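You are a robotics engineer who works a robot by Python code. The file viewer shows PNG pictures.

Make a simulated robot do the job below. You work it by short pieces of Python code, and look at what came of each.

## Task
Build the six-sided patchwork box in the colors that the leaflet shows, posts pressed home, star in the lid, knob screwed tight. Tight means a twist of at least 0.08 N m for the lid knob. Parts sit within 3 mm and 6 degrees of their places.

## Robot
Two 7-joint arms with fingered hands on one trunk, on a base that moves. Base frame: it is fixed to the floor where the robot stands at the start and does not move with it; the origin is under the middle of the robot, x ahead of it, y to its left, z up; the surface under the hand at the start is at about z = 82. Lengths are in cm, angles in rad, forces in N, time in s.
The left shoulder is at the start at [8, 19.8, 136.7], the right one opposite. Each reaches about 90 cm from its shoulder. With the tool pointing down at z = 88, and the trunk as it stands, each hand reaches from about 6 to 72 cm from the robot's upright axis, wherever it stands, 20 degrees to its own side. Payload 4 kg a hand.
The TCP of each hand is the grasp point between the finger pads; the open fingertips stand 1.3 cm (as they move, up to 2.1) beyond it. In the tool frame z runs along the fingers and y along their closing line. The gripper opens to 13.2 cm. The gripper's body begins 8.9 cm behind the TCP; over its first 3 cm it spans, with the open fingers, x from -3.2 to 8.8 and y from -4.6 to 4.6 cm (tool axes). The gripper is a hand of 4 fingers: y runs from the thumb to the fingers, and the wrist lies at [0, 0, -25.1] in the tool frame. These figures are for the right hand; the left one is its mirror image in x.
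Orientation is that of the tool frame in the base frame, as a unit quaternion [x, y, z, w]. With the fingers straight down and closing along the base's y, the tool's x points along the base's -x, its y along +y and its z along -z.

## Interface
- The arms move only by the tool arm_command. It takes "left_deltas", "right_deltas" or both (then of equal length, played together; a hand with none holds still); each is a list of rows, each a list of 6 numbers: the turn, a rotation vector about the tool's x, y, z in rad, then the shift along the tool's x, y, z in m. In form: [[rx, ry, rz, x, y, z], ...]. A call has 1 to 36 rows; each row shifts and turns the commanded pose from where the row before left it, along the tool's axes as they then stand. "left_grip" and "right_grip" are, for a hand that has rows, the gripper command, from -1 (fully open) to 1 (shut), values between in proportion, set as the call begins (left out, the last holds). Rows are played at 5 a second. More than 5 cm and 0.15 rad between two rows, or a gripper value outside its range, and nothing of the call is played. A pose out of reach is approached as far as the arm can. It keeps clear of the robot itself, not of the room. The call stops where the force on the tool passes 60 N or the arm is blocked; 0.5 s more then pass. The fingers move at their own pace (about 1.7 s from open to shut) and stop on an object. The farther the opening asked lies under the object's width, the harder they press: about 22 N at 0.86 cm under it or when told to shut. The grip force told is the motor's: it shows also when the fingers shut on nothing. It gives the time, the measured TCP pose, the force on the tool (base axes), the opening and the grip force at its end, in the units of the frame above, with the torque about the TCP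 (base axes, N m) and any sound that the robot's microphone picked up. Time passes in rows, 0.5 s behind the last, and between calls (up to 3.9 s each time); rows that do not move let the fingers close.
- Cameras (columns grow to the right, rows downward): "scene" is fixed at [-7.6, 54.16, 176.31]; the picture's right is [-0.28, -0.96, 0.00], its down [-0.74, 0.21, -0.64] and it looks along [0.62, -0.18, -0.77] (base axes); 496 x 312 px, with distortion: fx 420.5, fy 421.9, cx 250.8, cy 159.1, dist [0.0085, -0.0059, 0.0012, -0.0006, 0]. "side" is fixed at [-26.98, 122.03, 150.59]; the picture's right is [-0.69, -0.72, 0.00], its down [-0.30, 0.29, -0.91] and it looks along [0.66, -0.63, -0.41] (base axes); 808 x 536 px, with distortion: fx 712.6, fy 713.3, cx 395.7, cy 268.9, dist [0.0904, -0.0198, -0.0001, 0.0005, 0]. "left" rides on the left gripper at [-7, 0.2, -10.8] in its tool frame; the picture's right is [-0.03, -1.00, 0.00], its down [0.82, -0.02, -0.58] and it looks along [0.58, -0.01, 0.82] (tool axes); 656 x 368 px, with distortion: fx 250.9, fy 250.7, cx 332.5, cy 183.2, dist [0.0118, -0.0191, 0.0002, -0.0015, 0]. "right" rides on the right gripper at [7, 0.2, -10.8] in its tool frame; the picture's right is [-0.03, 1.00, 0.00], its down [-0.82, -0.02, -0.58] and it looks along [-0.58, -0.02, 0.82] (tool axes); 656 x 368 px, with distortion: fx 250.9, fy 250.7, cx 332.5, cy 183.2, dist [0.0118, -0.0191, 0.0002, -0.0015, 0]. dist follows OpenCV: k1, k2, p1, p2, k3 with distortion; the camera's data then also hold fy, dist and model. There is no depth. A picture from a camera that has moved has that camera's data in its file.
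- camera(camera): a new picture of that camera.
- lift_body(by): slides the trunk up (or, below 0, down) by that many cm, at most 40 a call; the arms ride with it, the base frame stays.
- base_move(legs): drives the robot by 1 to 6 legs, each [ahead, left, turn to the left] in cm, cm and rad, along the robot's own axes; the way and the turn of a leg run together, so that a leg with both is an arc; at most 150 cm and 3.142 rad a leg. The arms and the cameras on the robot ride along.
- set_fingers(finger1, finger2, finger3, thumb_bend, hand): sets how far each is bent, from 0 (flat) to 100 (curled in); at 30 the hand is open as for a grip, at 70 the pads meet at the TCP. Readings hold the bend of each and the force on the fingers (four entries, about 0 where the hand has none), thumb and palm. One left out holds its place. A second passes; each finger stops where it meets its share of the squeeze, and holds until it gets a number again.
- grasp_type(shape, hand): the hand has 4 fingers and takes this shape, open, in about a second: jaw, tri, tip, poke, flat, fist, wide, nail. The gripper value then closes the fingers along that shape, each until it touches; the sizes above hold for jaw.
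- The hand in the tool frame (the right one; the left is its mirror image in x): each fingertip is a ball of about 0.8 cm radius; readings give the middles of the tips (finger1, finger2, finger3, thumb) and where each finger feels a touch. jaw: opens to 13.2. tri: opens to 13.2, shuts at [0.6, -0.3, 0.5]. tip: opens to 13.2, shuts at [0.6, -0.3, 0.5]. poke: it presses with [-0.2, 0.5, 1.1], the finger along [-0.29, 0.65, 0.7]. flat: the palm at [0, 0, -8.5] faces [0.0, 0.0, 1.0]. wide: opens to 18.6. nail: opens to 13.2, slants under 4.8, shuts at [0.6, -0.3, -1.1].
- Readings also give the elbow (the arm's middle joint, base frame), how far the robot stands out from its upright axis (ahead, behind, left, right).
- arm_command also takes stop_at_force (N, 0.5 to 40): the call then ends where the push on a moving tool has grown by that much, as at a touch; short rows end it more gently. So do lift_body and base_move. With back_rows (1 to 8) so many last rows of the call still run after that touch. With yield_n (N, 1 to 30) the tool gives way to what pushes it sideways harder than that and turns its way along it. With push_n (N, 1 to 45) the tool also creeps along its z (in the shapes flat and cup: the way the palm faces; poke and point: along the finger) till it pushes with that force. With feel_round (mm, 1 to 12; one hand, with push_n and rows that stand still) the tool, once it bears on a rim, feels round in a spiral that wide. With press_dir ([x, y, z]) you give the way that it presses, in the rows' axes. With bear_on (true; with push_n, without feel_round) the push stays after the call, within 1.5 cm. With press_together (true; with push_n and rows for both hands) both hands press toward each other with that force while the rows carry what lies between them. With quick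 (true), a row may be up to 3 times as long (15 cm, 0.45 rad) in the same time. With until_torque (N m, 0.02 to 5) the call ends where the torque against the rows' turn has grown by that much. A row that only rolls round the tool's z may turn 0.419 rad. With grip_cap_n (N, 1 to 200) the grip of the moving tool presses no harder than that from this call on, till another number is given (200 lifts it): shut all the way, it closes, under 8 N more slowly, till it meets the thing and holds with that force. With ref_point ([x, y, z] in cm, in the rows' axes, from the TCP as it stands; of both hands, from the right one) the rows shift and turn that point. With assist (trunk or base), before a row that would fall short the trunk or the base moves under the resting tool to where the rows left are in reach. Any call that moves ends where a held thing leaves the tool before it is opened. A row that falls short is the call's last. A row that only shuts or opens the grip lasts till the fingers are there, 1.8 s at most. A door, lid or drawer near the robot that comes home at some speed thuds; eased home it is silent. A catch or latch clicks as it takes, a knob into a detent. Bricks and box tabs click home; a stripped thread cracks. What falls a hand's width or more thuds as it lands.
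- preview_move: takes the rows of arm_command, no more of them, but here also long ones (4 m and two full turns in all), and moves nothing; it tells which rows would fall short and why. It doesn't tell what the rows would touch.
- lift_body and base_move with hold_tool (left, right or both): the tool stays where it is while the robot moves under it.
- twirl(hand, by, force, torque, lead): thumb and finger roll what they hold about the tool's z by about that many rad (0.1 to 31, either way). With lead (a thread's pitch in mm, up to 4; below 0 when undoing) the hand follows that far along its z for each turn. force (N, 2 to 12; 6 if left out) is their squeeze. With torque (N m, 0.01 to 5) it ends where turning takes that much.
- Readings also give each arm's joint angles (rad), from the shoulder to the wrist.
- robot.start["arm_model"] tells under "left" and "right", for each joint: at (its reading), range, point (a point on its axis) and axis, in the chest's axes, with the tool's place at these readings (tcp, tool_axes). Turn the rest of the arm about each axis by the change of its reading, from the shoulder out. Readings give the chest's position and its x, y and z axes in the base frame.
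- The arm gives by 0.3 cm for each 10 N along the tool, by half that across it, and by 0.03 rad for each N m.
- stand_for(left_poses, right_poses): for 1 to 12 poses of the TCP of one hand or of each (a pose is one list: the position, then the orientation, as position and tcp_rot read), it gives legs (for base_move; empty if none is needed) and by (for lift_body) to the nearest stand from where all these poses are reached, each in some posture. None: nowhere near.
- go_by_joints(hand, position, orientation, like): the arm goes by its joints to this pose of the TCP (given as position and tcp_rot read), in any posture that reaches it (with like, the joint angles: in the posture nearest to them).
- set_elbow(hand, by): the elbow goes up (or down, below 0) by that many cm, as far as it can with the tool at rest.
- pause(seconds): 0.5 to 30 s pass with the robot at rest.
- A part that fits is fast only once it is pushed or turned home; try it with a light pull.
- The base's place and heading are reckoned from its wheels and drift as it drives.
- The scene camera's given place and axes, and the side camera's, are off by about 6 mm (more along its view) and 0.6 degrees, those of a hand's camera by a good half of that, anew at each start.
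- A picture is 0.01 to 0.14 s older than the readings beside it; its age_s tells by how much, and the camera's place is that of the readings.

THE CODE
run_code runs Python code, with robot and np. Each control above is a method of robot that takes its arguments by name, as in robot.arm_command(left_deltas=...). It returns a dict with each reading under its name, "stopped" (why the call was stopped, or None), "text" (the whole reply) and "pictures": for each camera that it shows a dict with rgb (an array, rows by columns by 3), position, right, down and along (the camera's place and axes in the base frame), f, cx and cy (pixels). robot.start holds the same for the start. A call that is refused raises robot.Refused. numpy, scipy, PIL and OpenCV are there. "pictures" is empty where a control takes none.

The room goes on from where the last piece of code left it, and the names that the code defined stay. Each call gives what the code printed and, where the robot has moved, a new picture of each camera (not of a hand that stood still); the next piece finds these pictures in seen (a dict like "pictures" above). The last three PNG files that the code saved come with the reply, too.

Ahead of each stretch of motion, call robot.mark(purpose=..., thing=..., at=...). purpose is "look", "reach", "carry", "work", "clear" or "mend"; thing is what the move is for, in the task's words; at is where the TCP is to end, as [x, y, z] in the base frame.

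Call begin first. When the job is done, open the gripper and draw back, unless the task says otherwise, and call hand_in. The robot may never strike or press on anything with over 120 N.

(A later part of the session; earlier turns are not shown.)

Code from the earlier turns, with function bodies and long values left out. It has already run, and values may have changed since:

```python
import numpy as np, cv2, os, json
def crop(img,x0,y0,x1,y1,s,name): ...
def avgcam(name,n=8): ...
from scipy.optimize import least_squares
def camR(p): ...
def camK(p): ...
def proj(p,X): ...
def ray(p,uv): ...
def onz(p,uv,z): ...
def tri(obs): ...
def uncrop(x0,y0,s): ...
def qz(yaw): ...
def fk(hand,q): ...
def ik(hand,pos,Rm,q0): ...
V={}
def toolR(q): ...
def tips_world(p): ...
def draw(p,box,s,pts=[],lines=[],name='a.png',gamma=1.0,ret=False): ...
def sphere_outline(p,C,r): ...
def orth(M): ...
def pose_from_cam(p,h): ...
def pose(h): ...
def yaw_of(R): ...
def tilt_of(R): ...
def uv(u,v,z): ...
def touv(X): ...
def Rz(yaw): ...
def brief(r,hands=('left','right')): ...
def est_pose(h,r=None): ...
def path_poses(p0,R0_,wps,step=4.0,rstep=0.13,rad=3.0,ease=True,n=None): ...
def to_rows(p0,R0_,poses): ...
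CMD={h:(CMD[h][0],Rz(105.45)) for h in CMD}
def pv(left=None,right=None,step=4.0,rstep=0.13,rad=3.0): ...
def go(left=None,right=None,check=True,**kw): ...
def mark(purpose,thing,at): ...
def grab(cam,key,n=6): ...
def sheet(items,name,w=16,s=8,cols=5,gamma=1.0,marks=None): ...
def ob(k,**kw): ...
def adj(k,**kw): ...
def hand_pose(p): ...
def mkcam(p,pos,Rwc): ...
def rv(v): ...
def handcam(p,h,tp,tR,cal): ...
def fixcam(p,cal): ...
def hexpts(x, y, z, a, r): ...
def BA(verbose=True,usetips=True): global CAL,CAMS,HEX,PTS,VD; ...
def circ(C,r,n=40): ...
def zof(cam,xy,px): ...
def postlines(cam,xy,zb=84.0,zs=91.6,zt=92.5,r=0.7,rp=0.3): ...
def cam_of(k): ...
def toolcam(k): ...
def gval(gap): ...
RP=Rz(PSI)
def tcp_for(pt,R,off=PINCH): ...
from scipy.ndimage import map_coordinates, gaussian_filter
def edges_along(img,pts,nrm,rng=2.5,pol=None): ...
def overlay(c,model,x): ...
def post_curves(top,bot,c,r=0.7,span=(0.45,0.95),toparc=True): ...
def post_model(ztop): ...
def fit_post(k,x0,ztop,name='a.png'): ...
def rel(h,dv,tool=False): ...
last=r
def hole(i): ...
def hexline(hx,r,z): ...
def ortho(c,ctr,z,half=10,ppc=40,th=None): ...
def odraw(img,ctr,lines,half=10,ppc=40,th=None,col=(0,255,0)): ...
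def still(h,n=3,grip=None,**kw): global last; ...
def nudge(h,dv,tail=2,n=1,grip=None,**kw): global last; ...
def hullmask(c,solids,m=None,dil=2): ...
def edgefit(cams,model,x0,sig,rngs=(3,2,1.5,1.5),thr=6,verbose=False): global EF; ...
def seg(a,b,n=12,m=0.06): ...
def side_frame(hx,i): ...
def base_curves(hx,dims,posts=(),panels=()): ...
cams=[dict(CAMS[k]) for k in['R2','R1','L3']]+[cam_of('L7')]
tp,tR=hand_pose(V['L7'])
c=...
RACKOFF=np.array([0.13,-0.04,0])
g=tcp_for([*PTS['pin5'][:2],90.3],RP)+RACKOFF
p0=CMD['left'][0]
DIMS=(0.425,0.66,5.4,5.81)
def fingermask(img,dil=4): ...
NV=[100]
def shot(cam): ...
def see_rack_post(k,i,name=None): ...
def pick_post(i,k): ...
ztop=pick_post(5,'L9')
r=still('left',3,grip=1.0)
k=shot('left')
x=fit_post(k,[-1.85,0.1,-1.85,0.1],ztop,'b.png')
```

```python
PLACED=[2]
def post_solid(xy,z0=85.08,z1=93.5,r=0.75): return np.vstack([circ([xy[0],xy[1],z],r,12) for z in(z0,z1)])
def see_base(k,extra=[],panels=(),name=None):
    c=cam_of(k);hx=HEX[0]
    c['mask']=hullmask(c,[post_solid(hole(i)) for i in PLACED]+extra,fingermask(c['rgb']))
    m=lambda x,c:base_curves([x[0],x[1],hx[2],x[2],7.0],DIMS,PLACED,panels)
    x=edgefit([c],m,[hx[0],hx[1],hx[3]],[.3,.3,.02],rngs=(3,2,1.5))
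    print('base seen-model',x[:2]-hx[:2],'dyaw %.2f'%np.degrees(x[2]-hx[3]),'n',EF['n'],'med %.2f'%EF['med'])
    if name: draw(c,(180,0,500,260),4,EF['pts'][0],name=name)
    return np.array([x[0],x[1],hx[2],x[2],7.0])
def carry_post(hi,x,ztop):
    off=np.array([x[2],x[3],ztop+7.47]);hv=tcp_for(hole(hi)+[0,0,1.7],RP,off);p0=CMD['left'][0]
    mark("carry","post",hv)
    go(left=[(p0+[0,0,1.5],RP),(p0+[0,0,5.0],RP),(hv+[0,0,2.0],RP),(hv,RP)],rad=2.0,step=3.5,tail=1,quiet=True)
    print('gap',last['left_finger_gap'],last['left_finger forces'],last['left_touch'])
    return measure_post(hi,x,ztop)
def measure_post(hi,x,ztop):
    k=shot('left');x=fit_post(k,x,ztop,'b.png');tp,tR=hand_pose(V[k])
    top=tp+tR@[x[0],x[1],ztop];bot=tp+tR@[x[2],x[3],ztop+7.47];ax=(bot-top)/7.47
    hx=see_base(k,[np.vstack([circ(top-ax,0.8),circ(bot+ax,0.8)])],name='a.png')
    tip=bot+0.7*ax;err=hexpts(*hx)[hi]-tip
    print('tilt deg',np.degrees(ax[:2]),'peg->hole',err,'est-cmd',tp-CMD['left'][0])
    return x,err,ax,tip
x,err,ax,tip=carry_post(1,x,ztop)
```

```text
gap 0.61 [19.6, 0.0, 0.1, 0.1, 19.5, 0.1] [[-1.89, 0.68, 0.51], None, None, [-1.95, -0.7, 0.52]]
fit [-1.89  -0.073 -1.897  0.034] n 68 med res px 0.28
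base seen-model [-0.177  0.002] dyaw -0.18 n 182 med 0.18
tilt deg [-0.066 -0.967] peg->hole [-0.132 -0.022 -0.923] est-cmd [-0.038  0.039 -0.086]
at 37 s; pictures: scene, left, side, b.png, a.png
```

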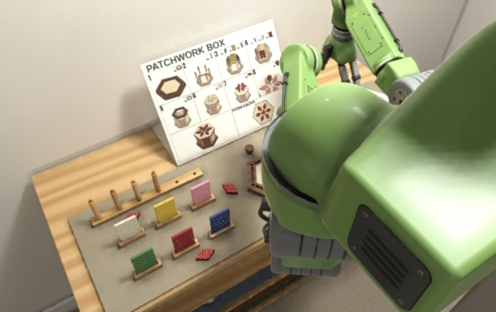

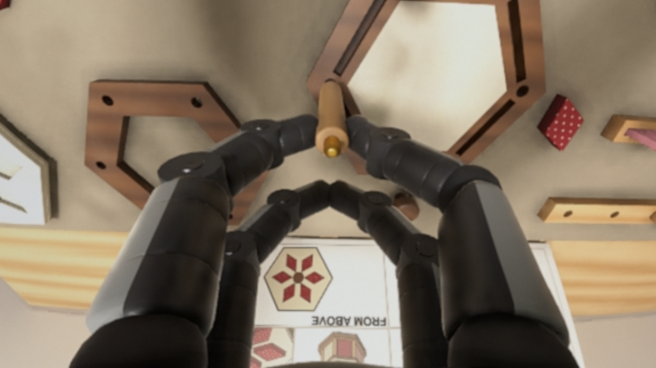

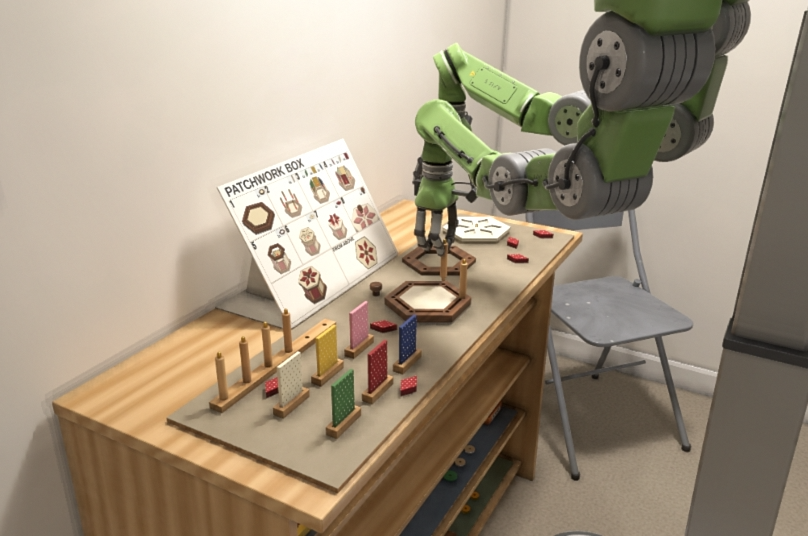

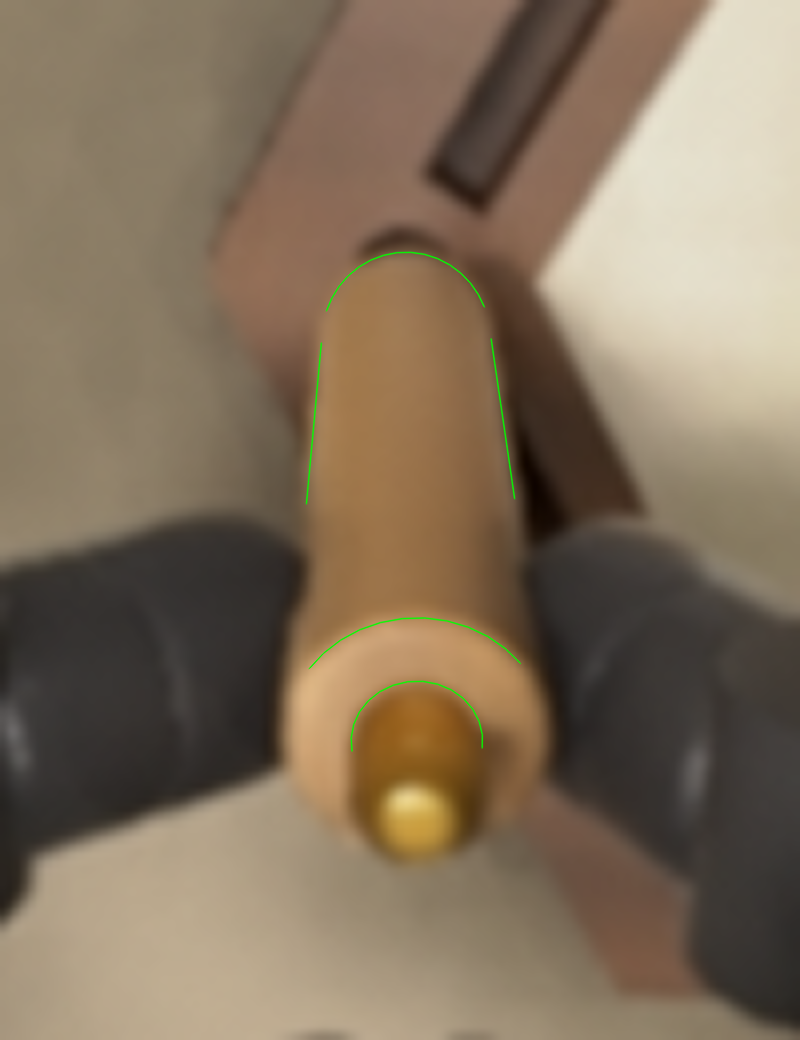

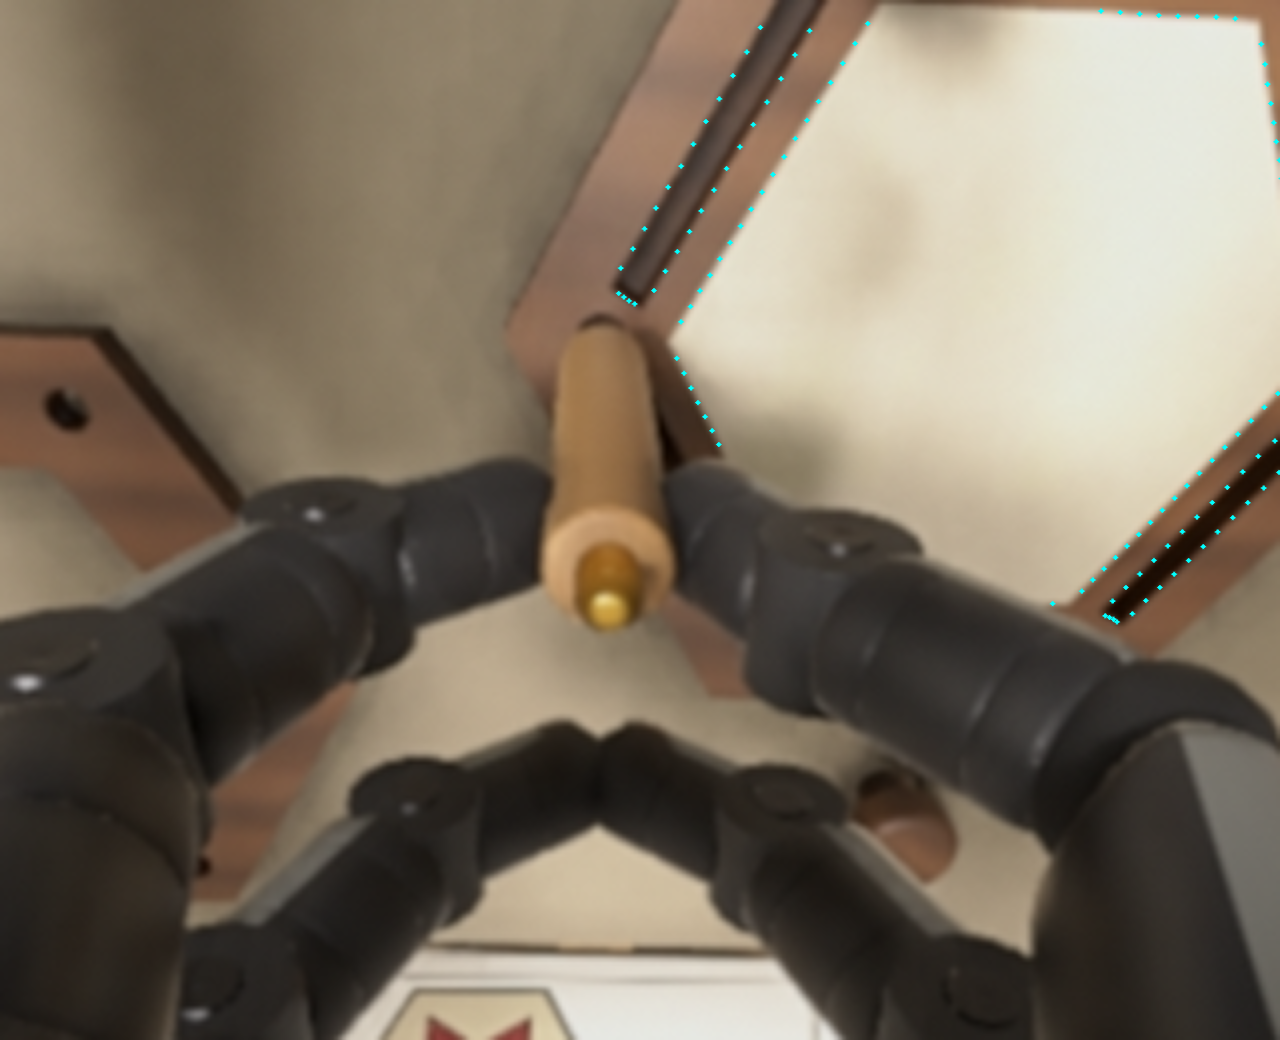

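```python
def insert_post(hi,err,ax,tip,ztop):
    p,R=CMD['left'];tp=est_pose('left')[0]
    w=np.cross(ax/np.linalg.norm(ax),[0,0,-1.]);Q=rv(w);R2=Q@R
    arm=tip-tp; p2=p+arm-Q@arm+np.r_[err[:2],0]
    seat=p[2]+err[2]-0.7
    r=go(left=[(p2-[0,0,0.3],R2),(np.r_[p2[:2],seat-0.1],R2)],step=0.45,rad=0.1,ease=False,stop_at_force=5,quiet=True,check=False)
    z=est_pose('left')[0][2]+0.0;sh=z-(ztop+7.47)
    print('down: stop',r['stopped'],'shoulder z %.2f'%sh,'F',r['left_contact_force'],r.get('heard',''))
    assert sh<85.08+0.4,'peg not in'
    mark("work","post",CMD['left'][0])
    h1=r.get('heard','')
    r=still('left',4,push_n=16);F=r['left_contact_force'];e=est_pose('left')[0]
    print('push: F',F,'shoulder z %.2f'%(e[2]-ztop-7.47),'heard',r.get('heard'),r['stopped'])
    assert 'snap' in str(r.get('heard'))+str(h1),'no snap'
    CMD['left']=(np.r_[CMD['left'][0][:2],e[2]+0.2-F[2]/16],R2)
    r=nudge('left',[0,0,F[2]/16+0.12],tail=3,n=2)
    PLACED.append(hi)
insert_post(1,err,ax,tip,ztop)
```

```text
down: stop None shoulder z 85.03 F [0.0, 1.0, 0.0] 
push: F [0.1, 2.3, 16.1] shoulder z 84.69 heard snap None
left nudge [0.    0.    1.126] est [65.102 20.884 91.514] F [-1.1, 0.1, -5.1] mean [1.29, -0.42, -3.75] T [-0.02, -0.08, -0.01] stop None
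at 41 s; pictures: scene, left, side
```

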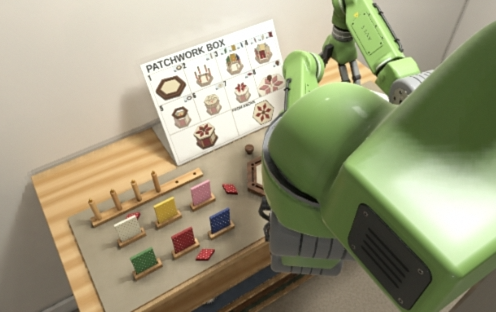

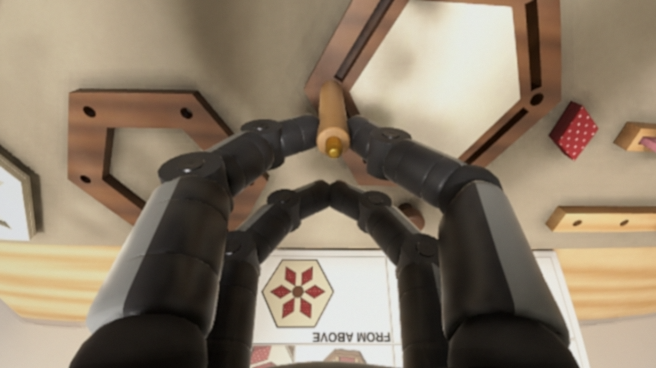

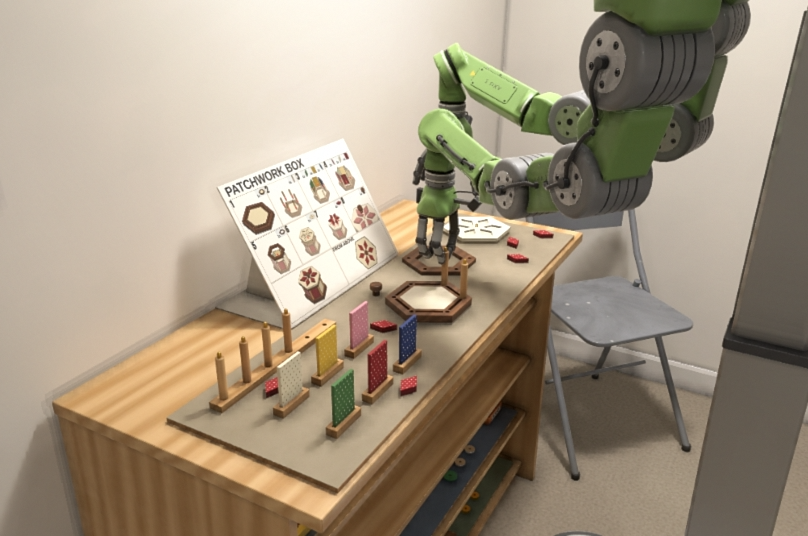

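```python
def release_to_rack(i):
    g=tcp_for([*PTS['pin%d'%i][:2],90.3],RP,np.array([-1.82,0.0,0.5]))+[0.05,0.05,0]
    p0,R=CMD['left']
    mark("clear","post",np.r_[p0[:2],94.0])
    go(left=[(np.r_[p0[:2],93.5],R)],lgrip=gval(2.5),head=3,step=2.0,ease=False,quiet=True,check=False)
    mark("reach","post",g)
    go(left=[(np.r_[p0[:2],97.3],RP),(np.r_[g[:2],97],RP),(np.r_[g[:2],94.5],RP)],rad=2.0,tail=1,quiet=True)
    return shot('left')
def pick_post(i,k):
    xy=see_rack_post(k,i);tp,tR=hand_pose(V[k])
    want=tcp_for([*xy,90.3],tR,np.array([-1.82,0.03,0.5]));dl=want-tp;print('post',i,'seen-model',xy-PTS['pin%d'%i][:2],'move',dl)
    assert np.abs(dl[:2]).max()<0.5
    p=CMD['left'][0];g=p+dl
    go(left=[(np.r_[g[:2],p[2]-1.2],RP),(g,RP)],step=1.8,rad=0.5,tail=1,quiet=True)
    k=shot('left');xy=see_rack_post(k,i);tp,tR=hand_pose(V[k])
    a=tR.T@(np.r_[xy,91.5]-tp);print('post top in tool',a,'F',last['left_contact_force'])
    if np.hypot(a[0]+1.82,a[1]-0.03)>0.17:
        go(left=[rel('left',[a[0]+1.82,a[1]-0.03,0],True)],quiet=True,check=False)
    r=still('left',6,grip=1.0)
    print('gap',r['left_finger_gap'],r['left_finger forces'],r['left_touch'],r['left_contact_force'])
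    assert min(r['left_finger forces'][0],r['left_finger forces'][4])>5
    k=shot('left');x=fit_post(k,[-1.87,0.03,-1.87,0.03],a[2],'b.png')
    return x,a[2]
k=release_to_rack(4)
kr=shot('right');hx=see_base(kr,name='a.png')
x,ztop=pick_post(4,k)
```

```text
base seen-model [-0.188 -0.14 ] dyaw -0.81 n 316 med 0.13
fit [65.746 58.939] n 67 med res px 0.43
post 4 seen-model [ 0.095 -0.072] move [ 0.055 -0.179 -3.743]
fit [65.783 59.066] n 68 med res px 0.38
post top in tool [-1.79  -0.109 -0.836] F [-0.1, 0.7, -0.6]
gap 0.46 [19.9, 0.0, 0.0, 0.0, 20.1, 0.1] [[-1.88, 1.05, 0.45], None, None, [-1.86, -0.37, 0.51]] [0.3, 1.0, 0.2]
fit [-1.953  0.023 -1.785  0.019] n 62 med res px 0.42
at 50 s; pictures: scene, left, side, a.png, b.png
```

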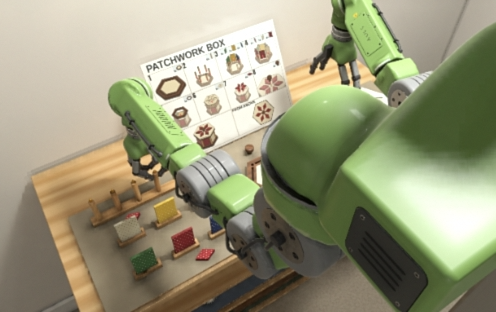

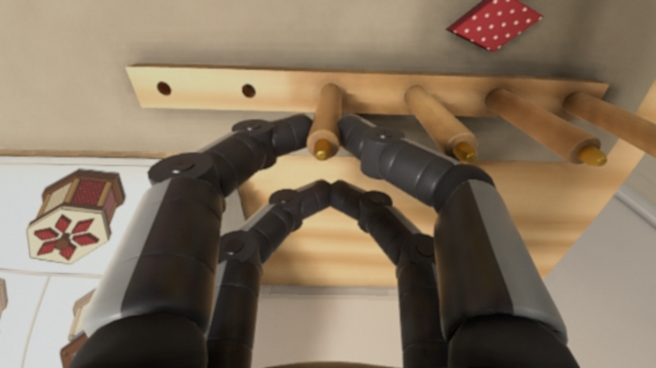

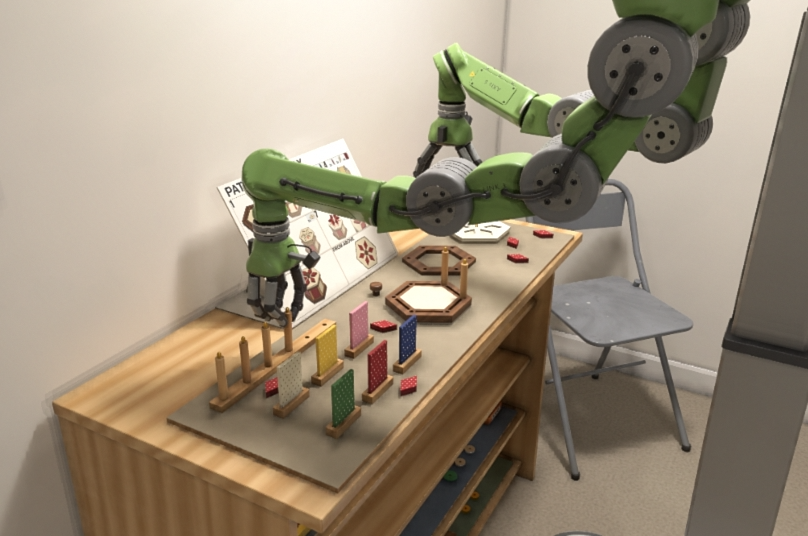

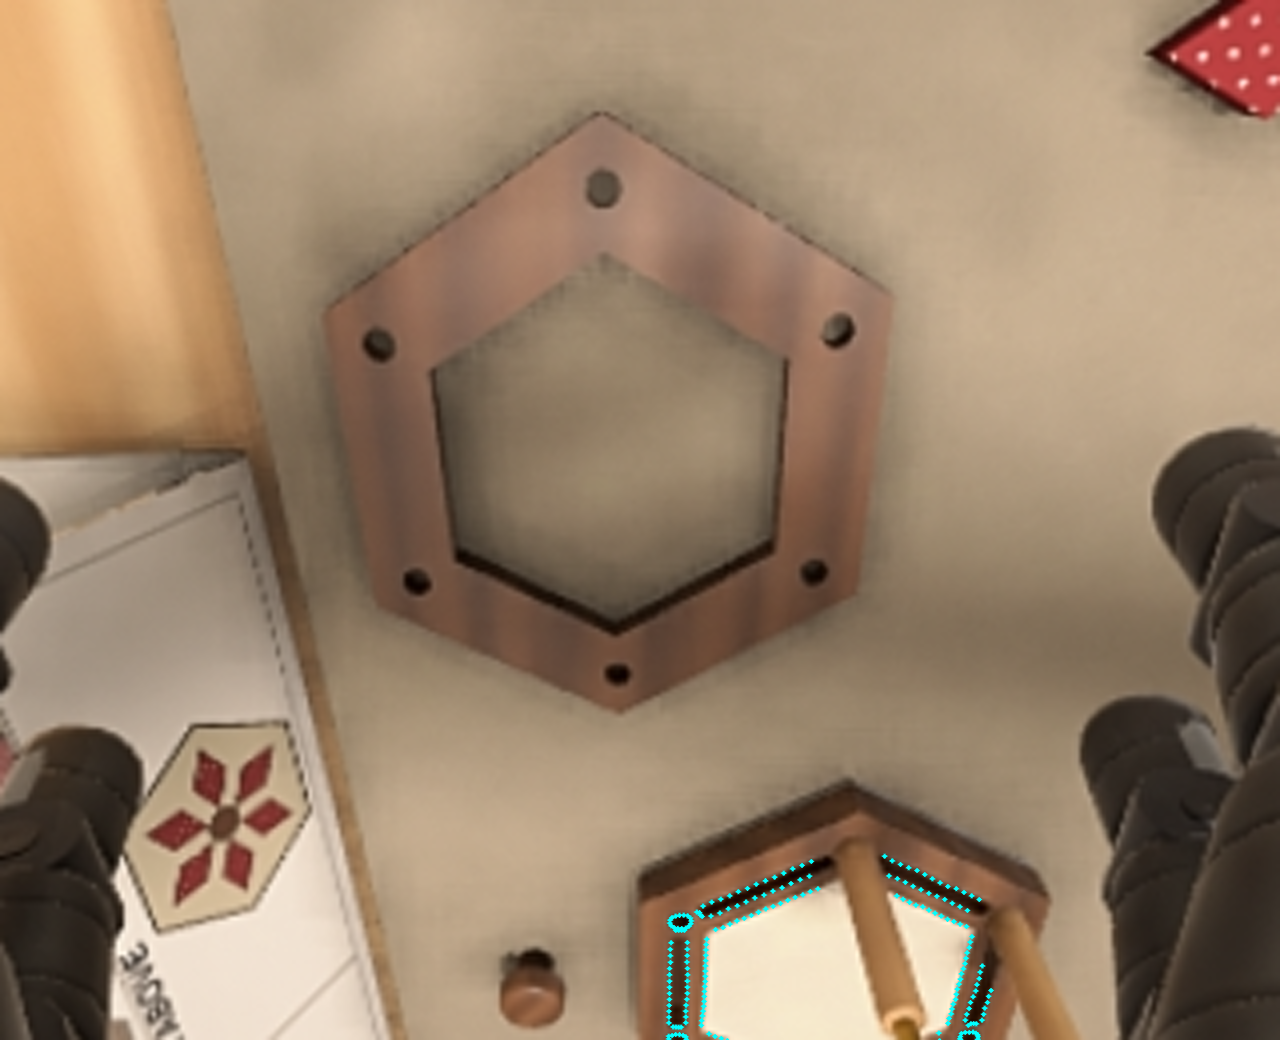

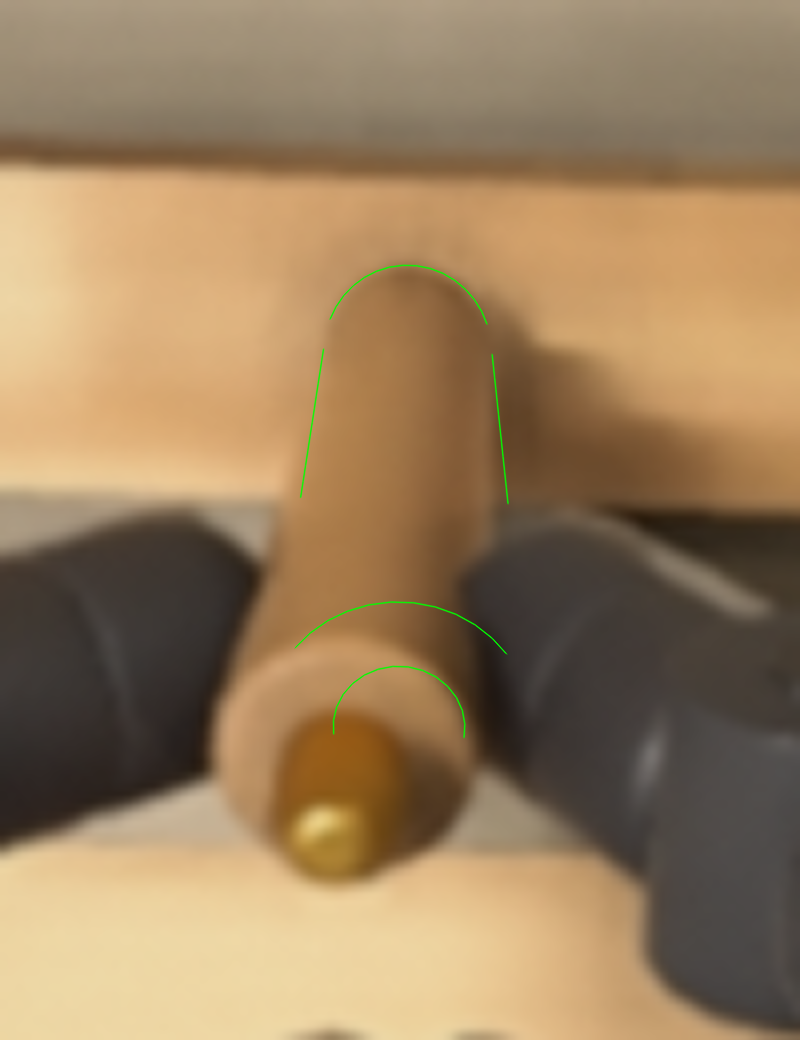

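```python
def set_base(hx):
    global HEX
    HEX=(np.array(hx),HEX[1])
    for i,q in enumerate(hexpts(*hx)):PTS['h%d'%i]=q
set_base(hx)
def fit_post(k,x0,ztop,name='a.png'):
    c=toolcam(k);m=post_model(ztop);best=None
    T=last.get('left_touch');ty=(T[0][1]+T[3][1])/2 if T and T[0] and T[3] else x0[1]
    for dx in(0,0.15,-0.15):
        for yb in(x0[3],ty):
            x=edgefit([c],m,[x0[0]+dx,ty,x0[2],yb],[.5]*4,rngs=(4,3,2,1.5))
            sc_=EF['med']+0.02*(68-EF['n'])
            if best is None or sc_<best[0]:best=(sc_,x,EF['med'],EF['n'])
    x=best[1];print('post fit',x,'med %.2f n %d'%best[2:])
    if name:draw(c,(280,50,380,180),6,[],overlay(c,m,x),name=name)
    return x
x=fit_post('L%d'%NV[0],[-1.8,0.33,-1.8,0.0],ztop,'c.png')
def carry_post(hi,x,ztop):
    off=np.array([x[2],x[3],ztop+7.47]);p0=CMD['left'][0]
    ax=RP@np.array([x[2]-x[0],x[3]-x[1],7.47]);ax/=np.linalg.norm(ax)
    R2=rv(np.cross(ax,[0,0,-1.]))@RP
    hv=tcp_for(hole(hi)+[0,0,1.7],R2,off)
    mark("carry","post",hv)
    go(left=[(p0-1.5*ax,RP),(p0-1.5*ax+[0,0,3.5],RP),(hv+[0,0,2.0],R2),(hv,R2)],rad=2.0,step=3.5,tail=1,quiet=True)
    print('gap',last['left_finger_gap'],last['left_finger forces'],last['left_touch'])
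    return measure_post(hi,x,ztop)
x,err,ax,tip=carry_post(3,x,ztop)
```

```text
post fit [-1.743  0.302 -1.79  -0.027] med 0.33 n 68
gap 0.46 [19.9, 0.0, 0.0, 0.0, 19.9, 0.0] [[-1.88, 1.03, 0.38], None, None, [-1.79, -0.4, 0.51]]
post fit [-1.716  0.286 -1.765  0.071] med 0.26 n 68
base seen-model [0.035 0.213] dyaw 0.08 n 121 med 0.17
tilt deg [ 0.017 -0.896] peg->hole [ 0.02   0.129 -1.03 ] est-cmd [-0.015  0.179  0.02 ]
at 53 s; pictures: scene, left, side, c.png, b.png, a.png
```

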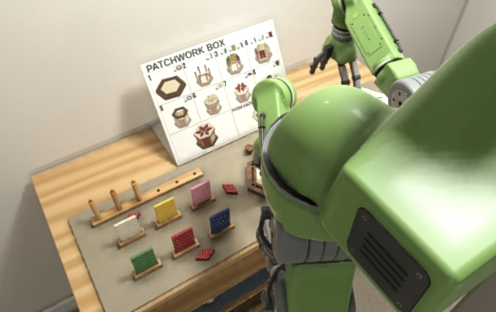

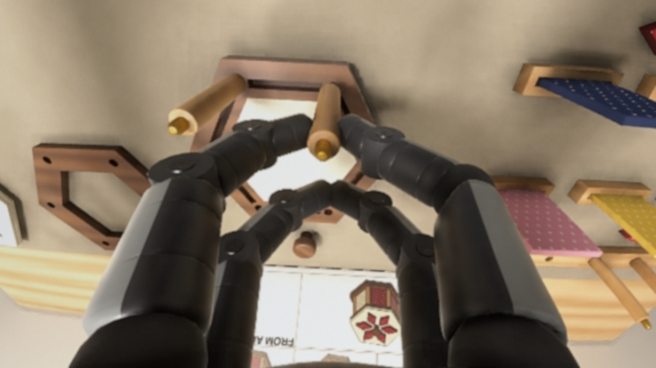

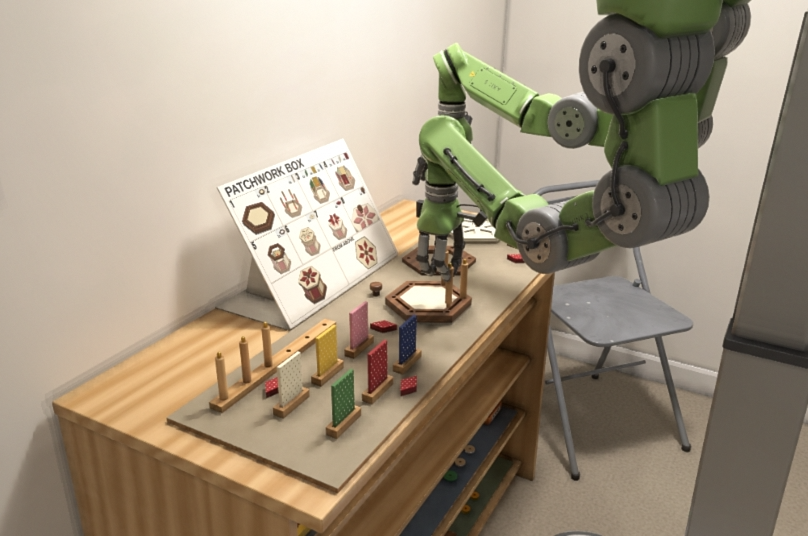

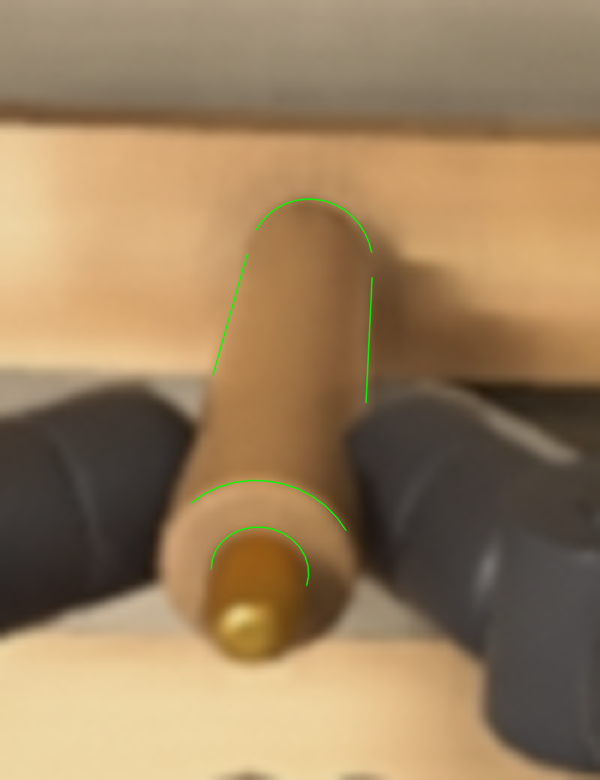

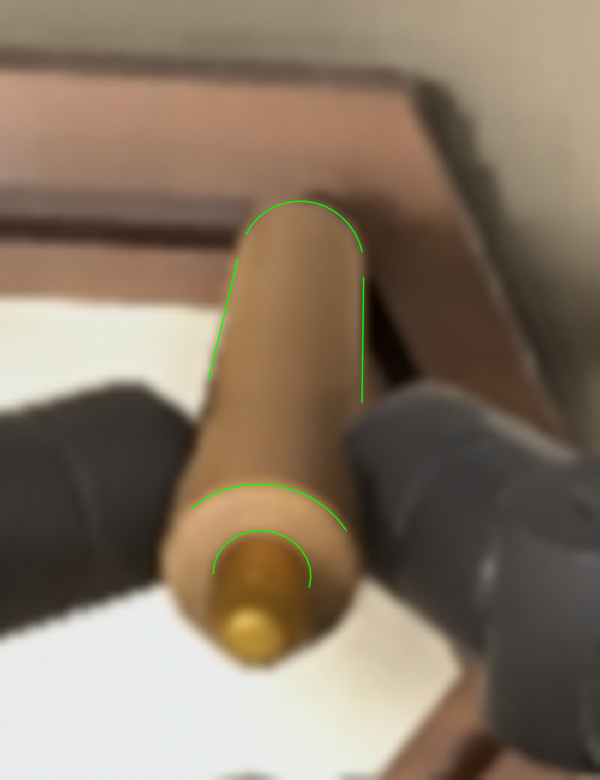

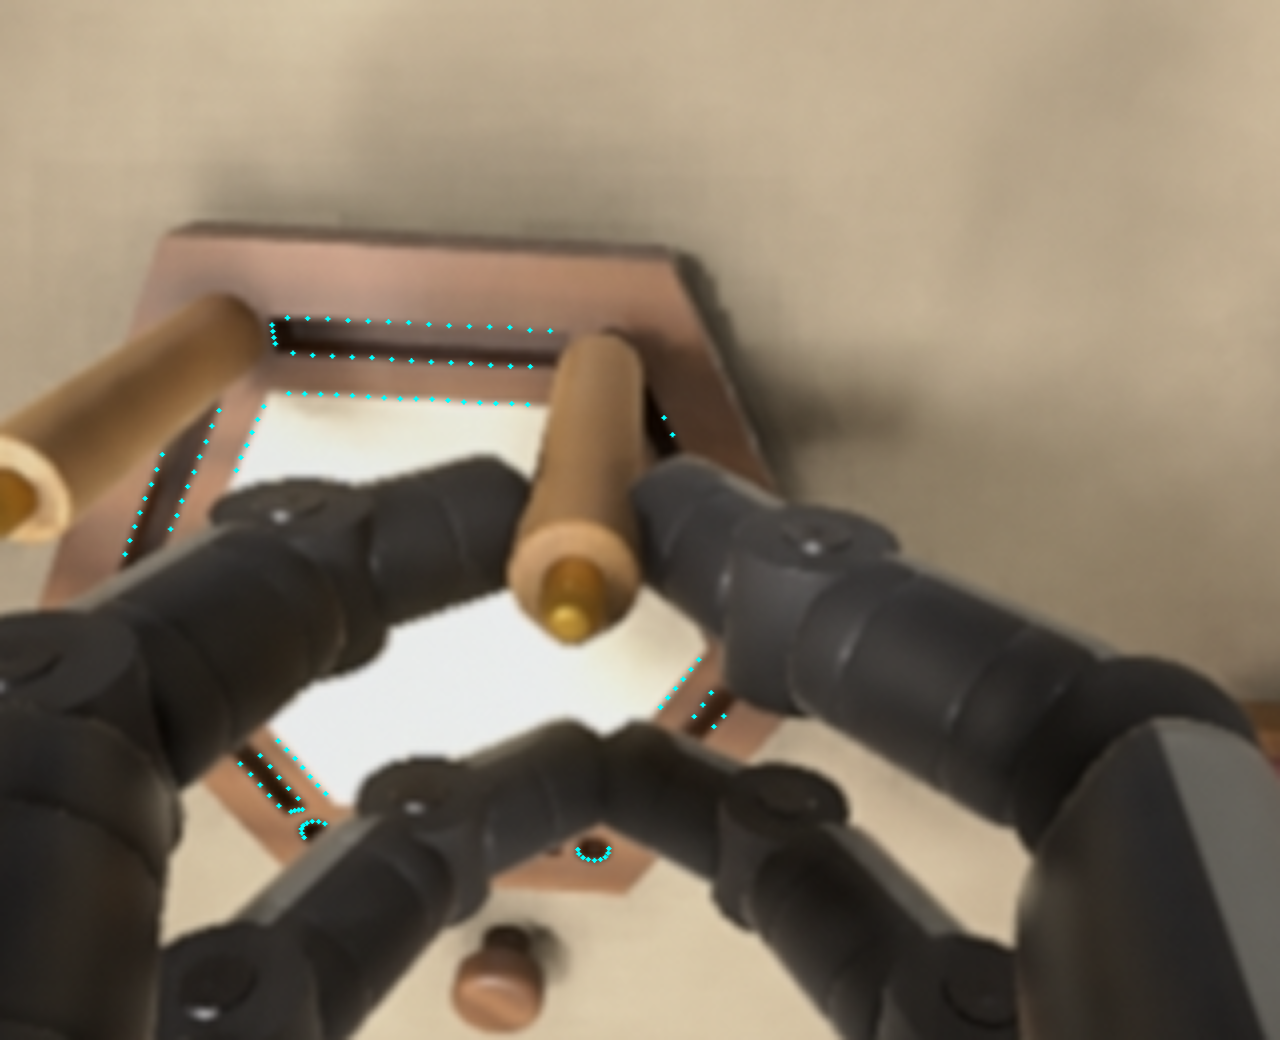

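```python
def insert_post(hi,err,ax,tip,ztop):
    assert np.abs(err[:2]).max()<0.45 and np.abs(ax[:2]).max()<0.06
    p,R=CMD['left'];tp=est_pose('left')[0]
    w=np.cross(ax/np.linalg.norm(ax),[0,0,-1.]);Q=rv(w);R2=Q@R
    arm=tip-tp; p2=p+arm-Q@arm+np.r_[err[:2],0]
    seat=p[2]+err[2]-0.7
    r=go(left=[(p2-[0,0,0.3],R2),(np.r_[p2[:2],seat-0.1],R2)],step=0.45,rad=0.1,ease=False,stop_at_force=5,quiet=True,check=False)
    z=est_pose('left')[0][2]+0.0;sh=z-(ztop+7.47)
    print('down: stop',r['stopped'],'shoulder z %.2f'%sh,'F',r['left_contact_force'],r.get('heard',''))
    assert sh<85.08+0.3,'peg not in'
    mark("work","post",CMD['left'][0])
    h1=r.get('heard','')
    r=still('left',4,push_n=16);F=r['left_contact_force'];e=est_pose('left')[0]
    print('push: F',F,'shoulder z %.2f'%(e[2]-ztop-7.47),'heard',r.get('heard'),r['stopped'])
    assert 'snap' in str(r.get('heard'))+str(h1),'no snap'
    CMD['left']=(np.r_[CMD['left'][0][:2],e[2]+0.2-F[2]/17.5],R2)
    r=nudge('left',[0,0,(F[2]+1.2)/17.5],tail=3,n=2)
    PLACED.append(hi)
def pick_post(i,k):
    xy=see_rack_post(k,i);tp,tR=hand_pose(V[k])
    want=tcp_for([*xy,90.3],tR,np.array([-1.82,0.1,0.5]));dl=want-tp;print('post',i,'seen-model',xy-PTS['pin%d'%i][:2],'move',dl)
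    assert np.abs(dl[:2]).max()<0.5
    p=CMD['left'][0];g=p+dl
    go(left=[(np.r_[g[:2],p[2]-1.2],RP),(g,RP)],step=1.8,rad=0.5,tail=1,quiet=True)
    k=shot('left');xy=see_rack_post(k,i);tp,tR=hand_pose(V[k])
    a=tR.T@(np.r_[xy,91.5]-tp);print('post top in tool',a,'F',last['left_contact_force'])
    if np.hypot(a[0]+1.82,a[1]-0.1)>0.2:
        go(left=[rel('left',[a[0]+1.82,a[1]-0.1,0],True)],quiet=True,check=False)
    r=still('left',1,grip=gval(0.3))
    if min(r['left_finger forces'][0],r['left_finger forces'][4])<8: r=still('left',3,grip=gval(0.3))
    print('gap',r['left_finger_gap'],r['left_finger forces'],r['left_touch'],r['left_contact_force'],r['time_s'])
    assert min(r['left_finger forces'][0],r['left_finger forces'][4])>5
    k=shot('left');x=fit_post(k,[-1.87,0.1,-1.87,0.1],a[2],'c.png')
    return x,a[2]
def carry_post(hi,x,ztop):
    off=np.array([x[2],x[3],ztop+7.47]);p0=CMD['left'][0]
    ax=RP@np.array([x[2]-x[0],x[3]-x[1],7.47]);ax/=np.linalg.norm(ax)
    R2=rv(0.7*np.cross(ax,[0,0,-1.]))@RP
    hv=tcp_for(hole(hi)+[0,0,1.7],R2,off)
    mark("carry","post",hv)
    go(left=[(p0-1.5*ax,RP),(p0-1.5*ax+[0,0,3.5],RP),(hv+[0,0,2.0],R2),(hv,R2)],lgrip=1.0,rad=2.0,step=3.5,tail=1,quiet=True)
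    print('gap',last['left_finger_gap'],last['left_finger forces'],last['left_touch'])
    return measure_post(hi,x,ztop)
insert_post(3,err,ax,tip,ztop)
k=release_to_rack(3)
set_base(see_base(shot('right')))
x,ztop=pick_post(3,k)
x,err,ax,tip=carry_post(0,x,ztop)
```

```text
down: stop None shoulder z 84.93 F [0.4, 0.9, 0.6] 
push: F [-0.5, 4.1, 14.0] shoulder z 84.73 heard snap None
left nudge [0.    0.    0.869] est [56.32  29.735 91.45 ] F [1.5, 1.5, 1.5] mean [1.86, 2.16, 0.67] T [0.01, 0.03, -0.01] stop None 
base seen-model [0.026 0.047] dyaw 0.02 n 295 med 0.13
fit [64.323 64.259] n 64 med res px 0.39
post 3 seen-model [ 0.13  -0.075] move [-0.071 -0.069 -3.571]
fit [64.312 64.348] n 59 med res px 0.33
post top in tool [-1.735  0.034 -0.732] F [-0.4, -1.1, -0.3]
gap 0.83 [13.0, 0.0, 0.0, 0.0, 13.1, 0.0] [[-1.79, 0.77, 0.37], None, None, [-1.83, -0.63, 0.58]] [0.6, -0.1, -0.6] 64.5
post fit [-1.717  0.134 -1.765  0.074] med 0.27 n 64
gap 0.8 [11.4, 0.0, 0.1, 0.0, 11.4, 0.0] [[-1.89, 0.77, 0.54], None, None, [-1.83, -0.68, 0.57]]
post fit [-1.663  0.068 -1.689  0.141] med 0.24 n 68
base seen-model [-0.113  0.004] dyaw -0.07 n 110 med 0.15
tilt deg [ 0.142 -1.055] peg->hole [-0.153  0.124 -0.863] est-cmd [-0.038 -0.041 -0.144]
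at 68 s; pictures: scene, left, side, c.png, b.png, a.png
```

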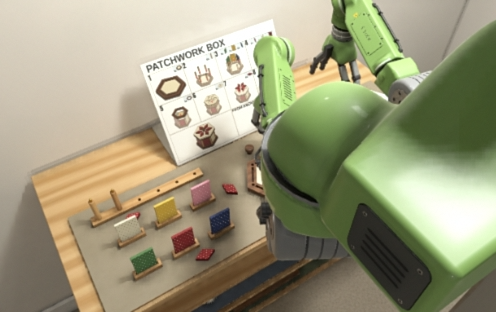

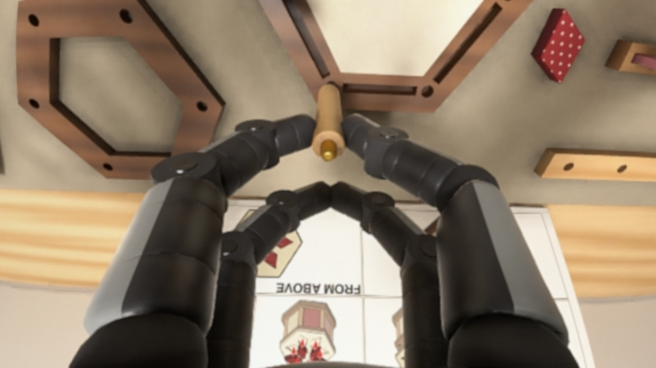

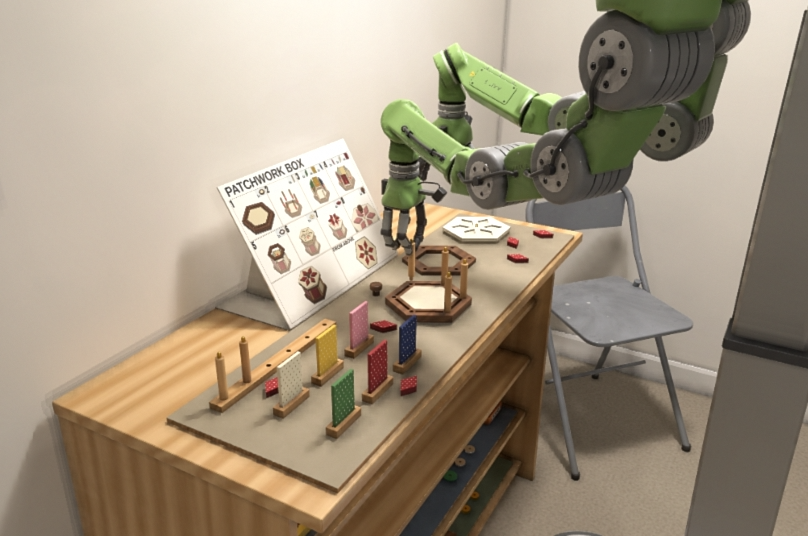

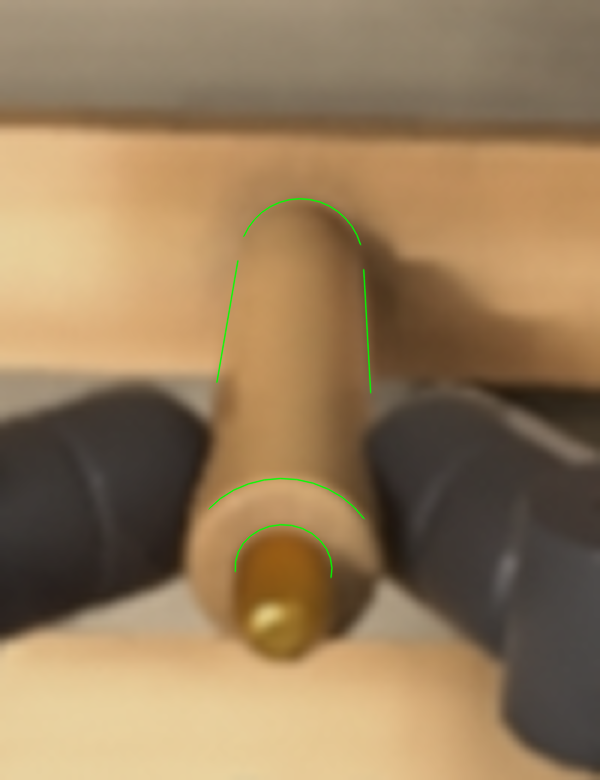

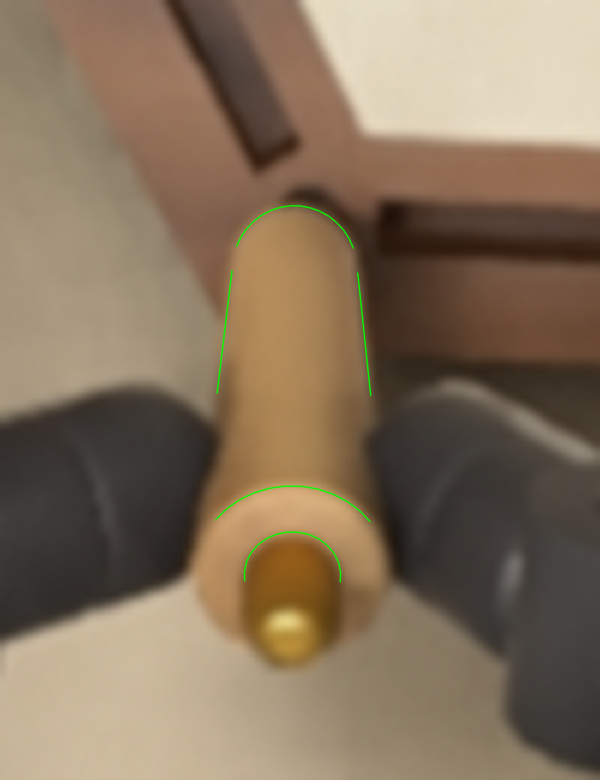

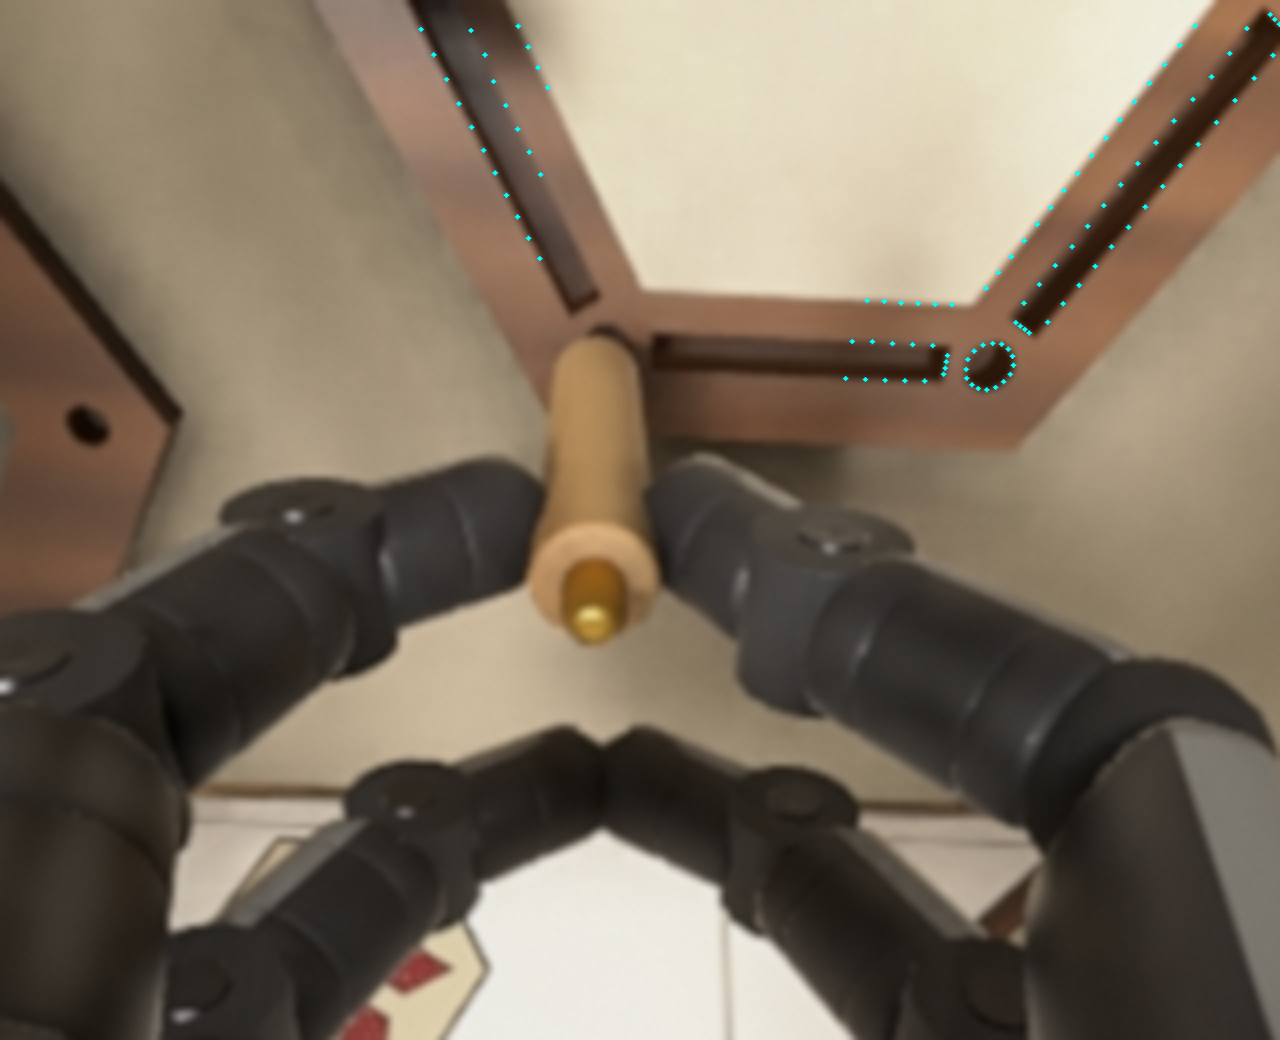

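```python
insert_post(0,err,ax,tip,ztop)
import inspect
PX=-1.88
def pick_post(i,k):
    xy=see_rack_post(k,i);tp,tR=hand_pose(V[k])
    want=tcp_for([*xy,90.3],tR,np.array([PX,0.1,0.5]));dl=want-tp;print('post',i,'seen-model',xy-PTS['pin%d'%i][:2],'move',dl)
    assert np.abs(dl[:2]).max()<0.5
    p=CMD['left'][0];g=p+dl
    go(left=[(np.r_[g[:2],p[2]-1.2],RP),(g,RP)],step=1.8,rad=0.5,tail=1,quiet=True)
    k=shot('left');xy=see_rack_post(k,i);tp,tR=hand_pose(V[k])
    a=tR.T@(np.r_[xy,91.5]-tp);print('post top in tool',a,'F',last['left_contact_force'])
    if np.hypot(a[0]-PX,a[1]-0.1)>0.2:
        go(left=[rel('left',[a[0]-PX,a[1]-0.1,0],True)],quiet=True,check=False)
    r=still('left',1,grip=gval(0.3))
    if min(r['left_finger forces'][0],r['left_finger forces'][4])<8: r=still('left',3,grip=gval(0.3))
    print('gap',r['left_finger_gap'],r['left_finger forces'],r['left_touch'],r['left_contact_force'],r['time_s'])
    assert min(r['left_finger forces'][0],r['left_finger forces'][4])>5
    k=shot('left');x=fit_post(k,[-1.87,0.1,-1.87,0.1],a[2],'c.png')
    return x,a[2]
k=release_to_rack(2)
set_base(see_base(shot('right')))
x,ztop=pick_post(2,k)
x,err,ax,tip=carry_post(4,x,ztop)
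```

```text
down: stop None shoulder z 85.00 F [-0.2, 0.1, 0.4] 
push: F [-2.2, 1.1, 15.7] shoulder z 84.65 heard snap None
left nudge [0.    0.    0.966] est [69.715 25.87  91.428] F [1.7, 0.5, 0.3] mean [2.31, -0.13, 0.97] T [-0.01, -0.01, 0.02] stop None 
base seen-model [-0.062  0.022] dyaw -0.01 n 184 med 0.12
fit [62.741 69.673] n 66 med res px 0.30
post 2 seen-model [0.045 0.017] move [ 0.077 -0.066 -3.361]
fit [62.877 69.634] n 66 med res px 0.37
post top in tool [-1.807  0.044 -0.676] F [0.5, 1.0, 1.0]
gap 0.96 [15.0, 0.1, 0.0, 0.1, 14.9, 0.0] [[-1.86, 0.83, 0.43], None, None, [-1.95, -0.48, 0.43]] [-0.1, 0.0, -0.5] 81.1
post fit [-1.828  0.134 -1.878  0.103] med 0.15 n 66
gap 0.95 [18.8, 0.1, 0.1, 0.0, 18.7, 0.0] [[-1.89, 0.79, 0.39], None, None, [-1.89, -0.56, 0.37]]
post fit [-1.841  0.107 -1.867  0.133] med 0.28 n 68
base seen-model [0.079 0.005] dyaw 0.02 n 145 med 0.23
tilt deg [ 0.046 -0.625] peg->hole [ 0.086 -0.007 -0.834] est-cmd [-0.017  0.083 -0.173]
at 85 s; pictures: scene, left, side, c.png, b.png, a.png
```

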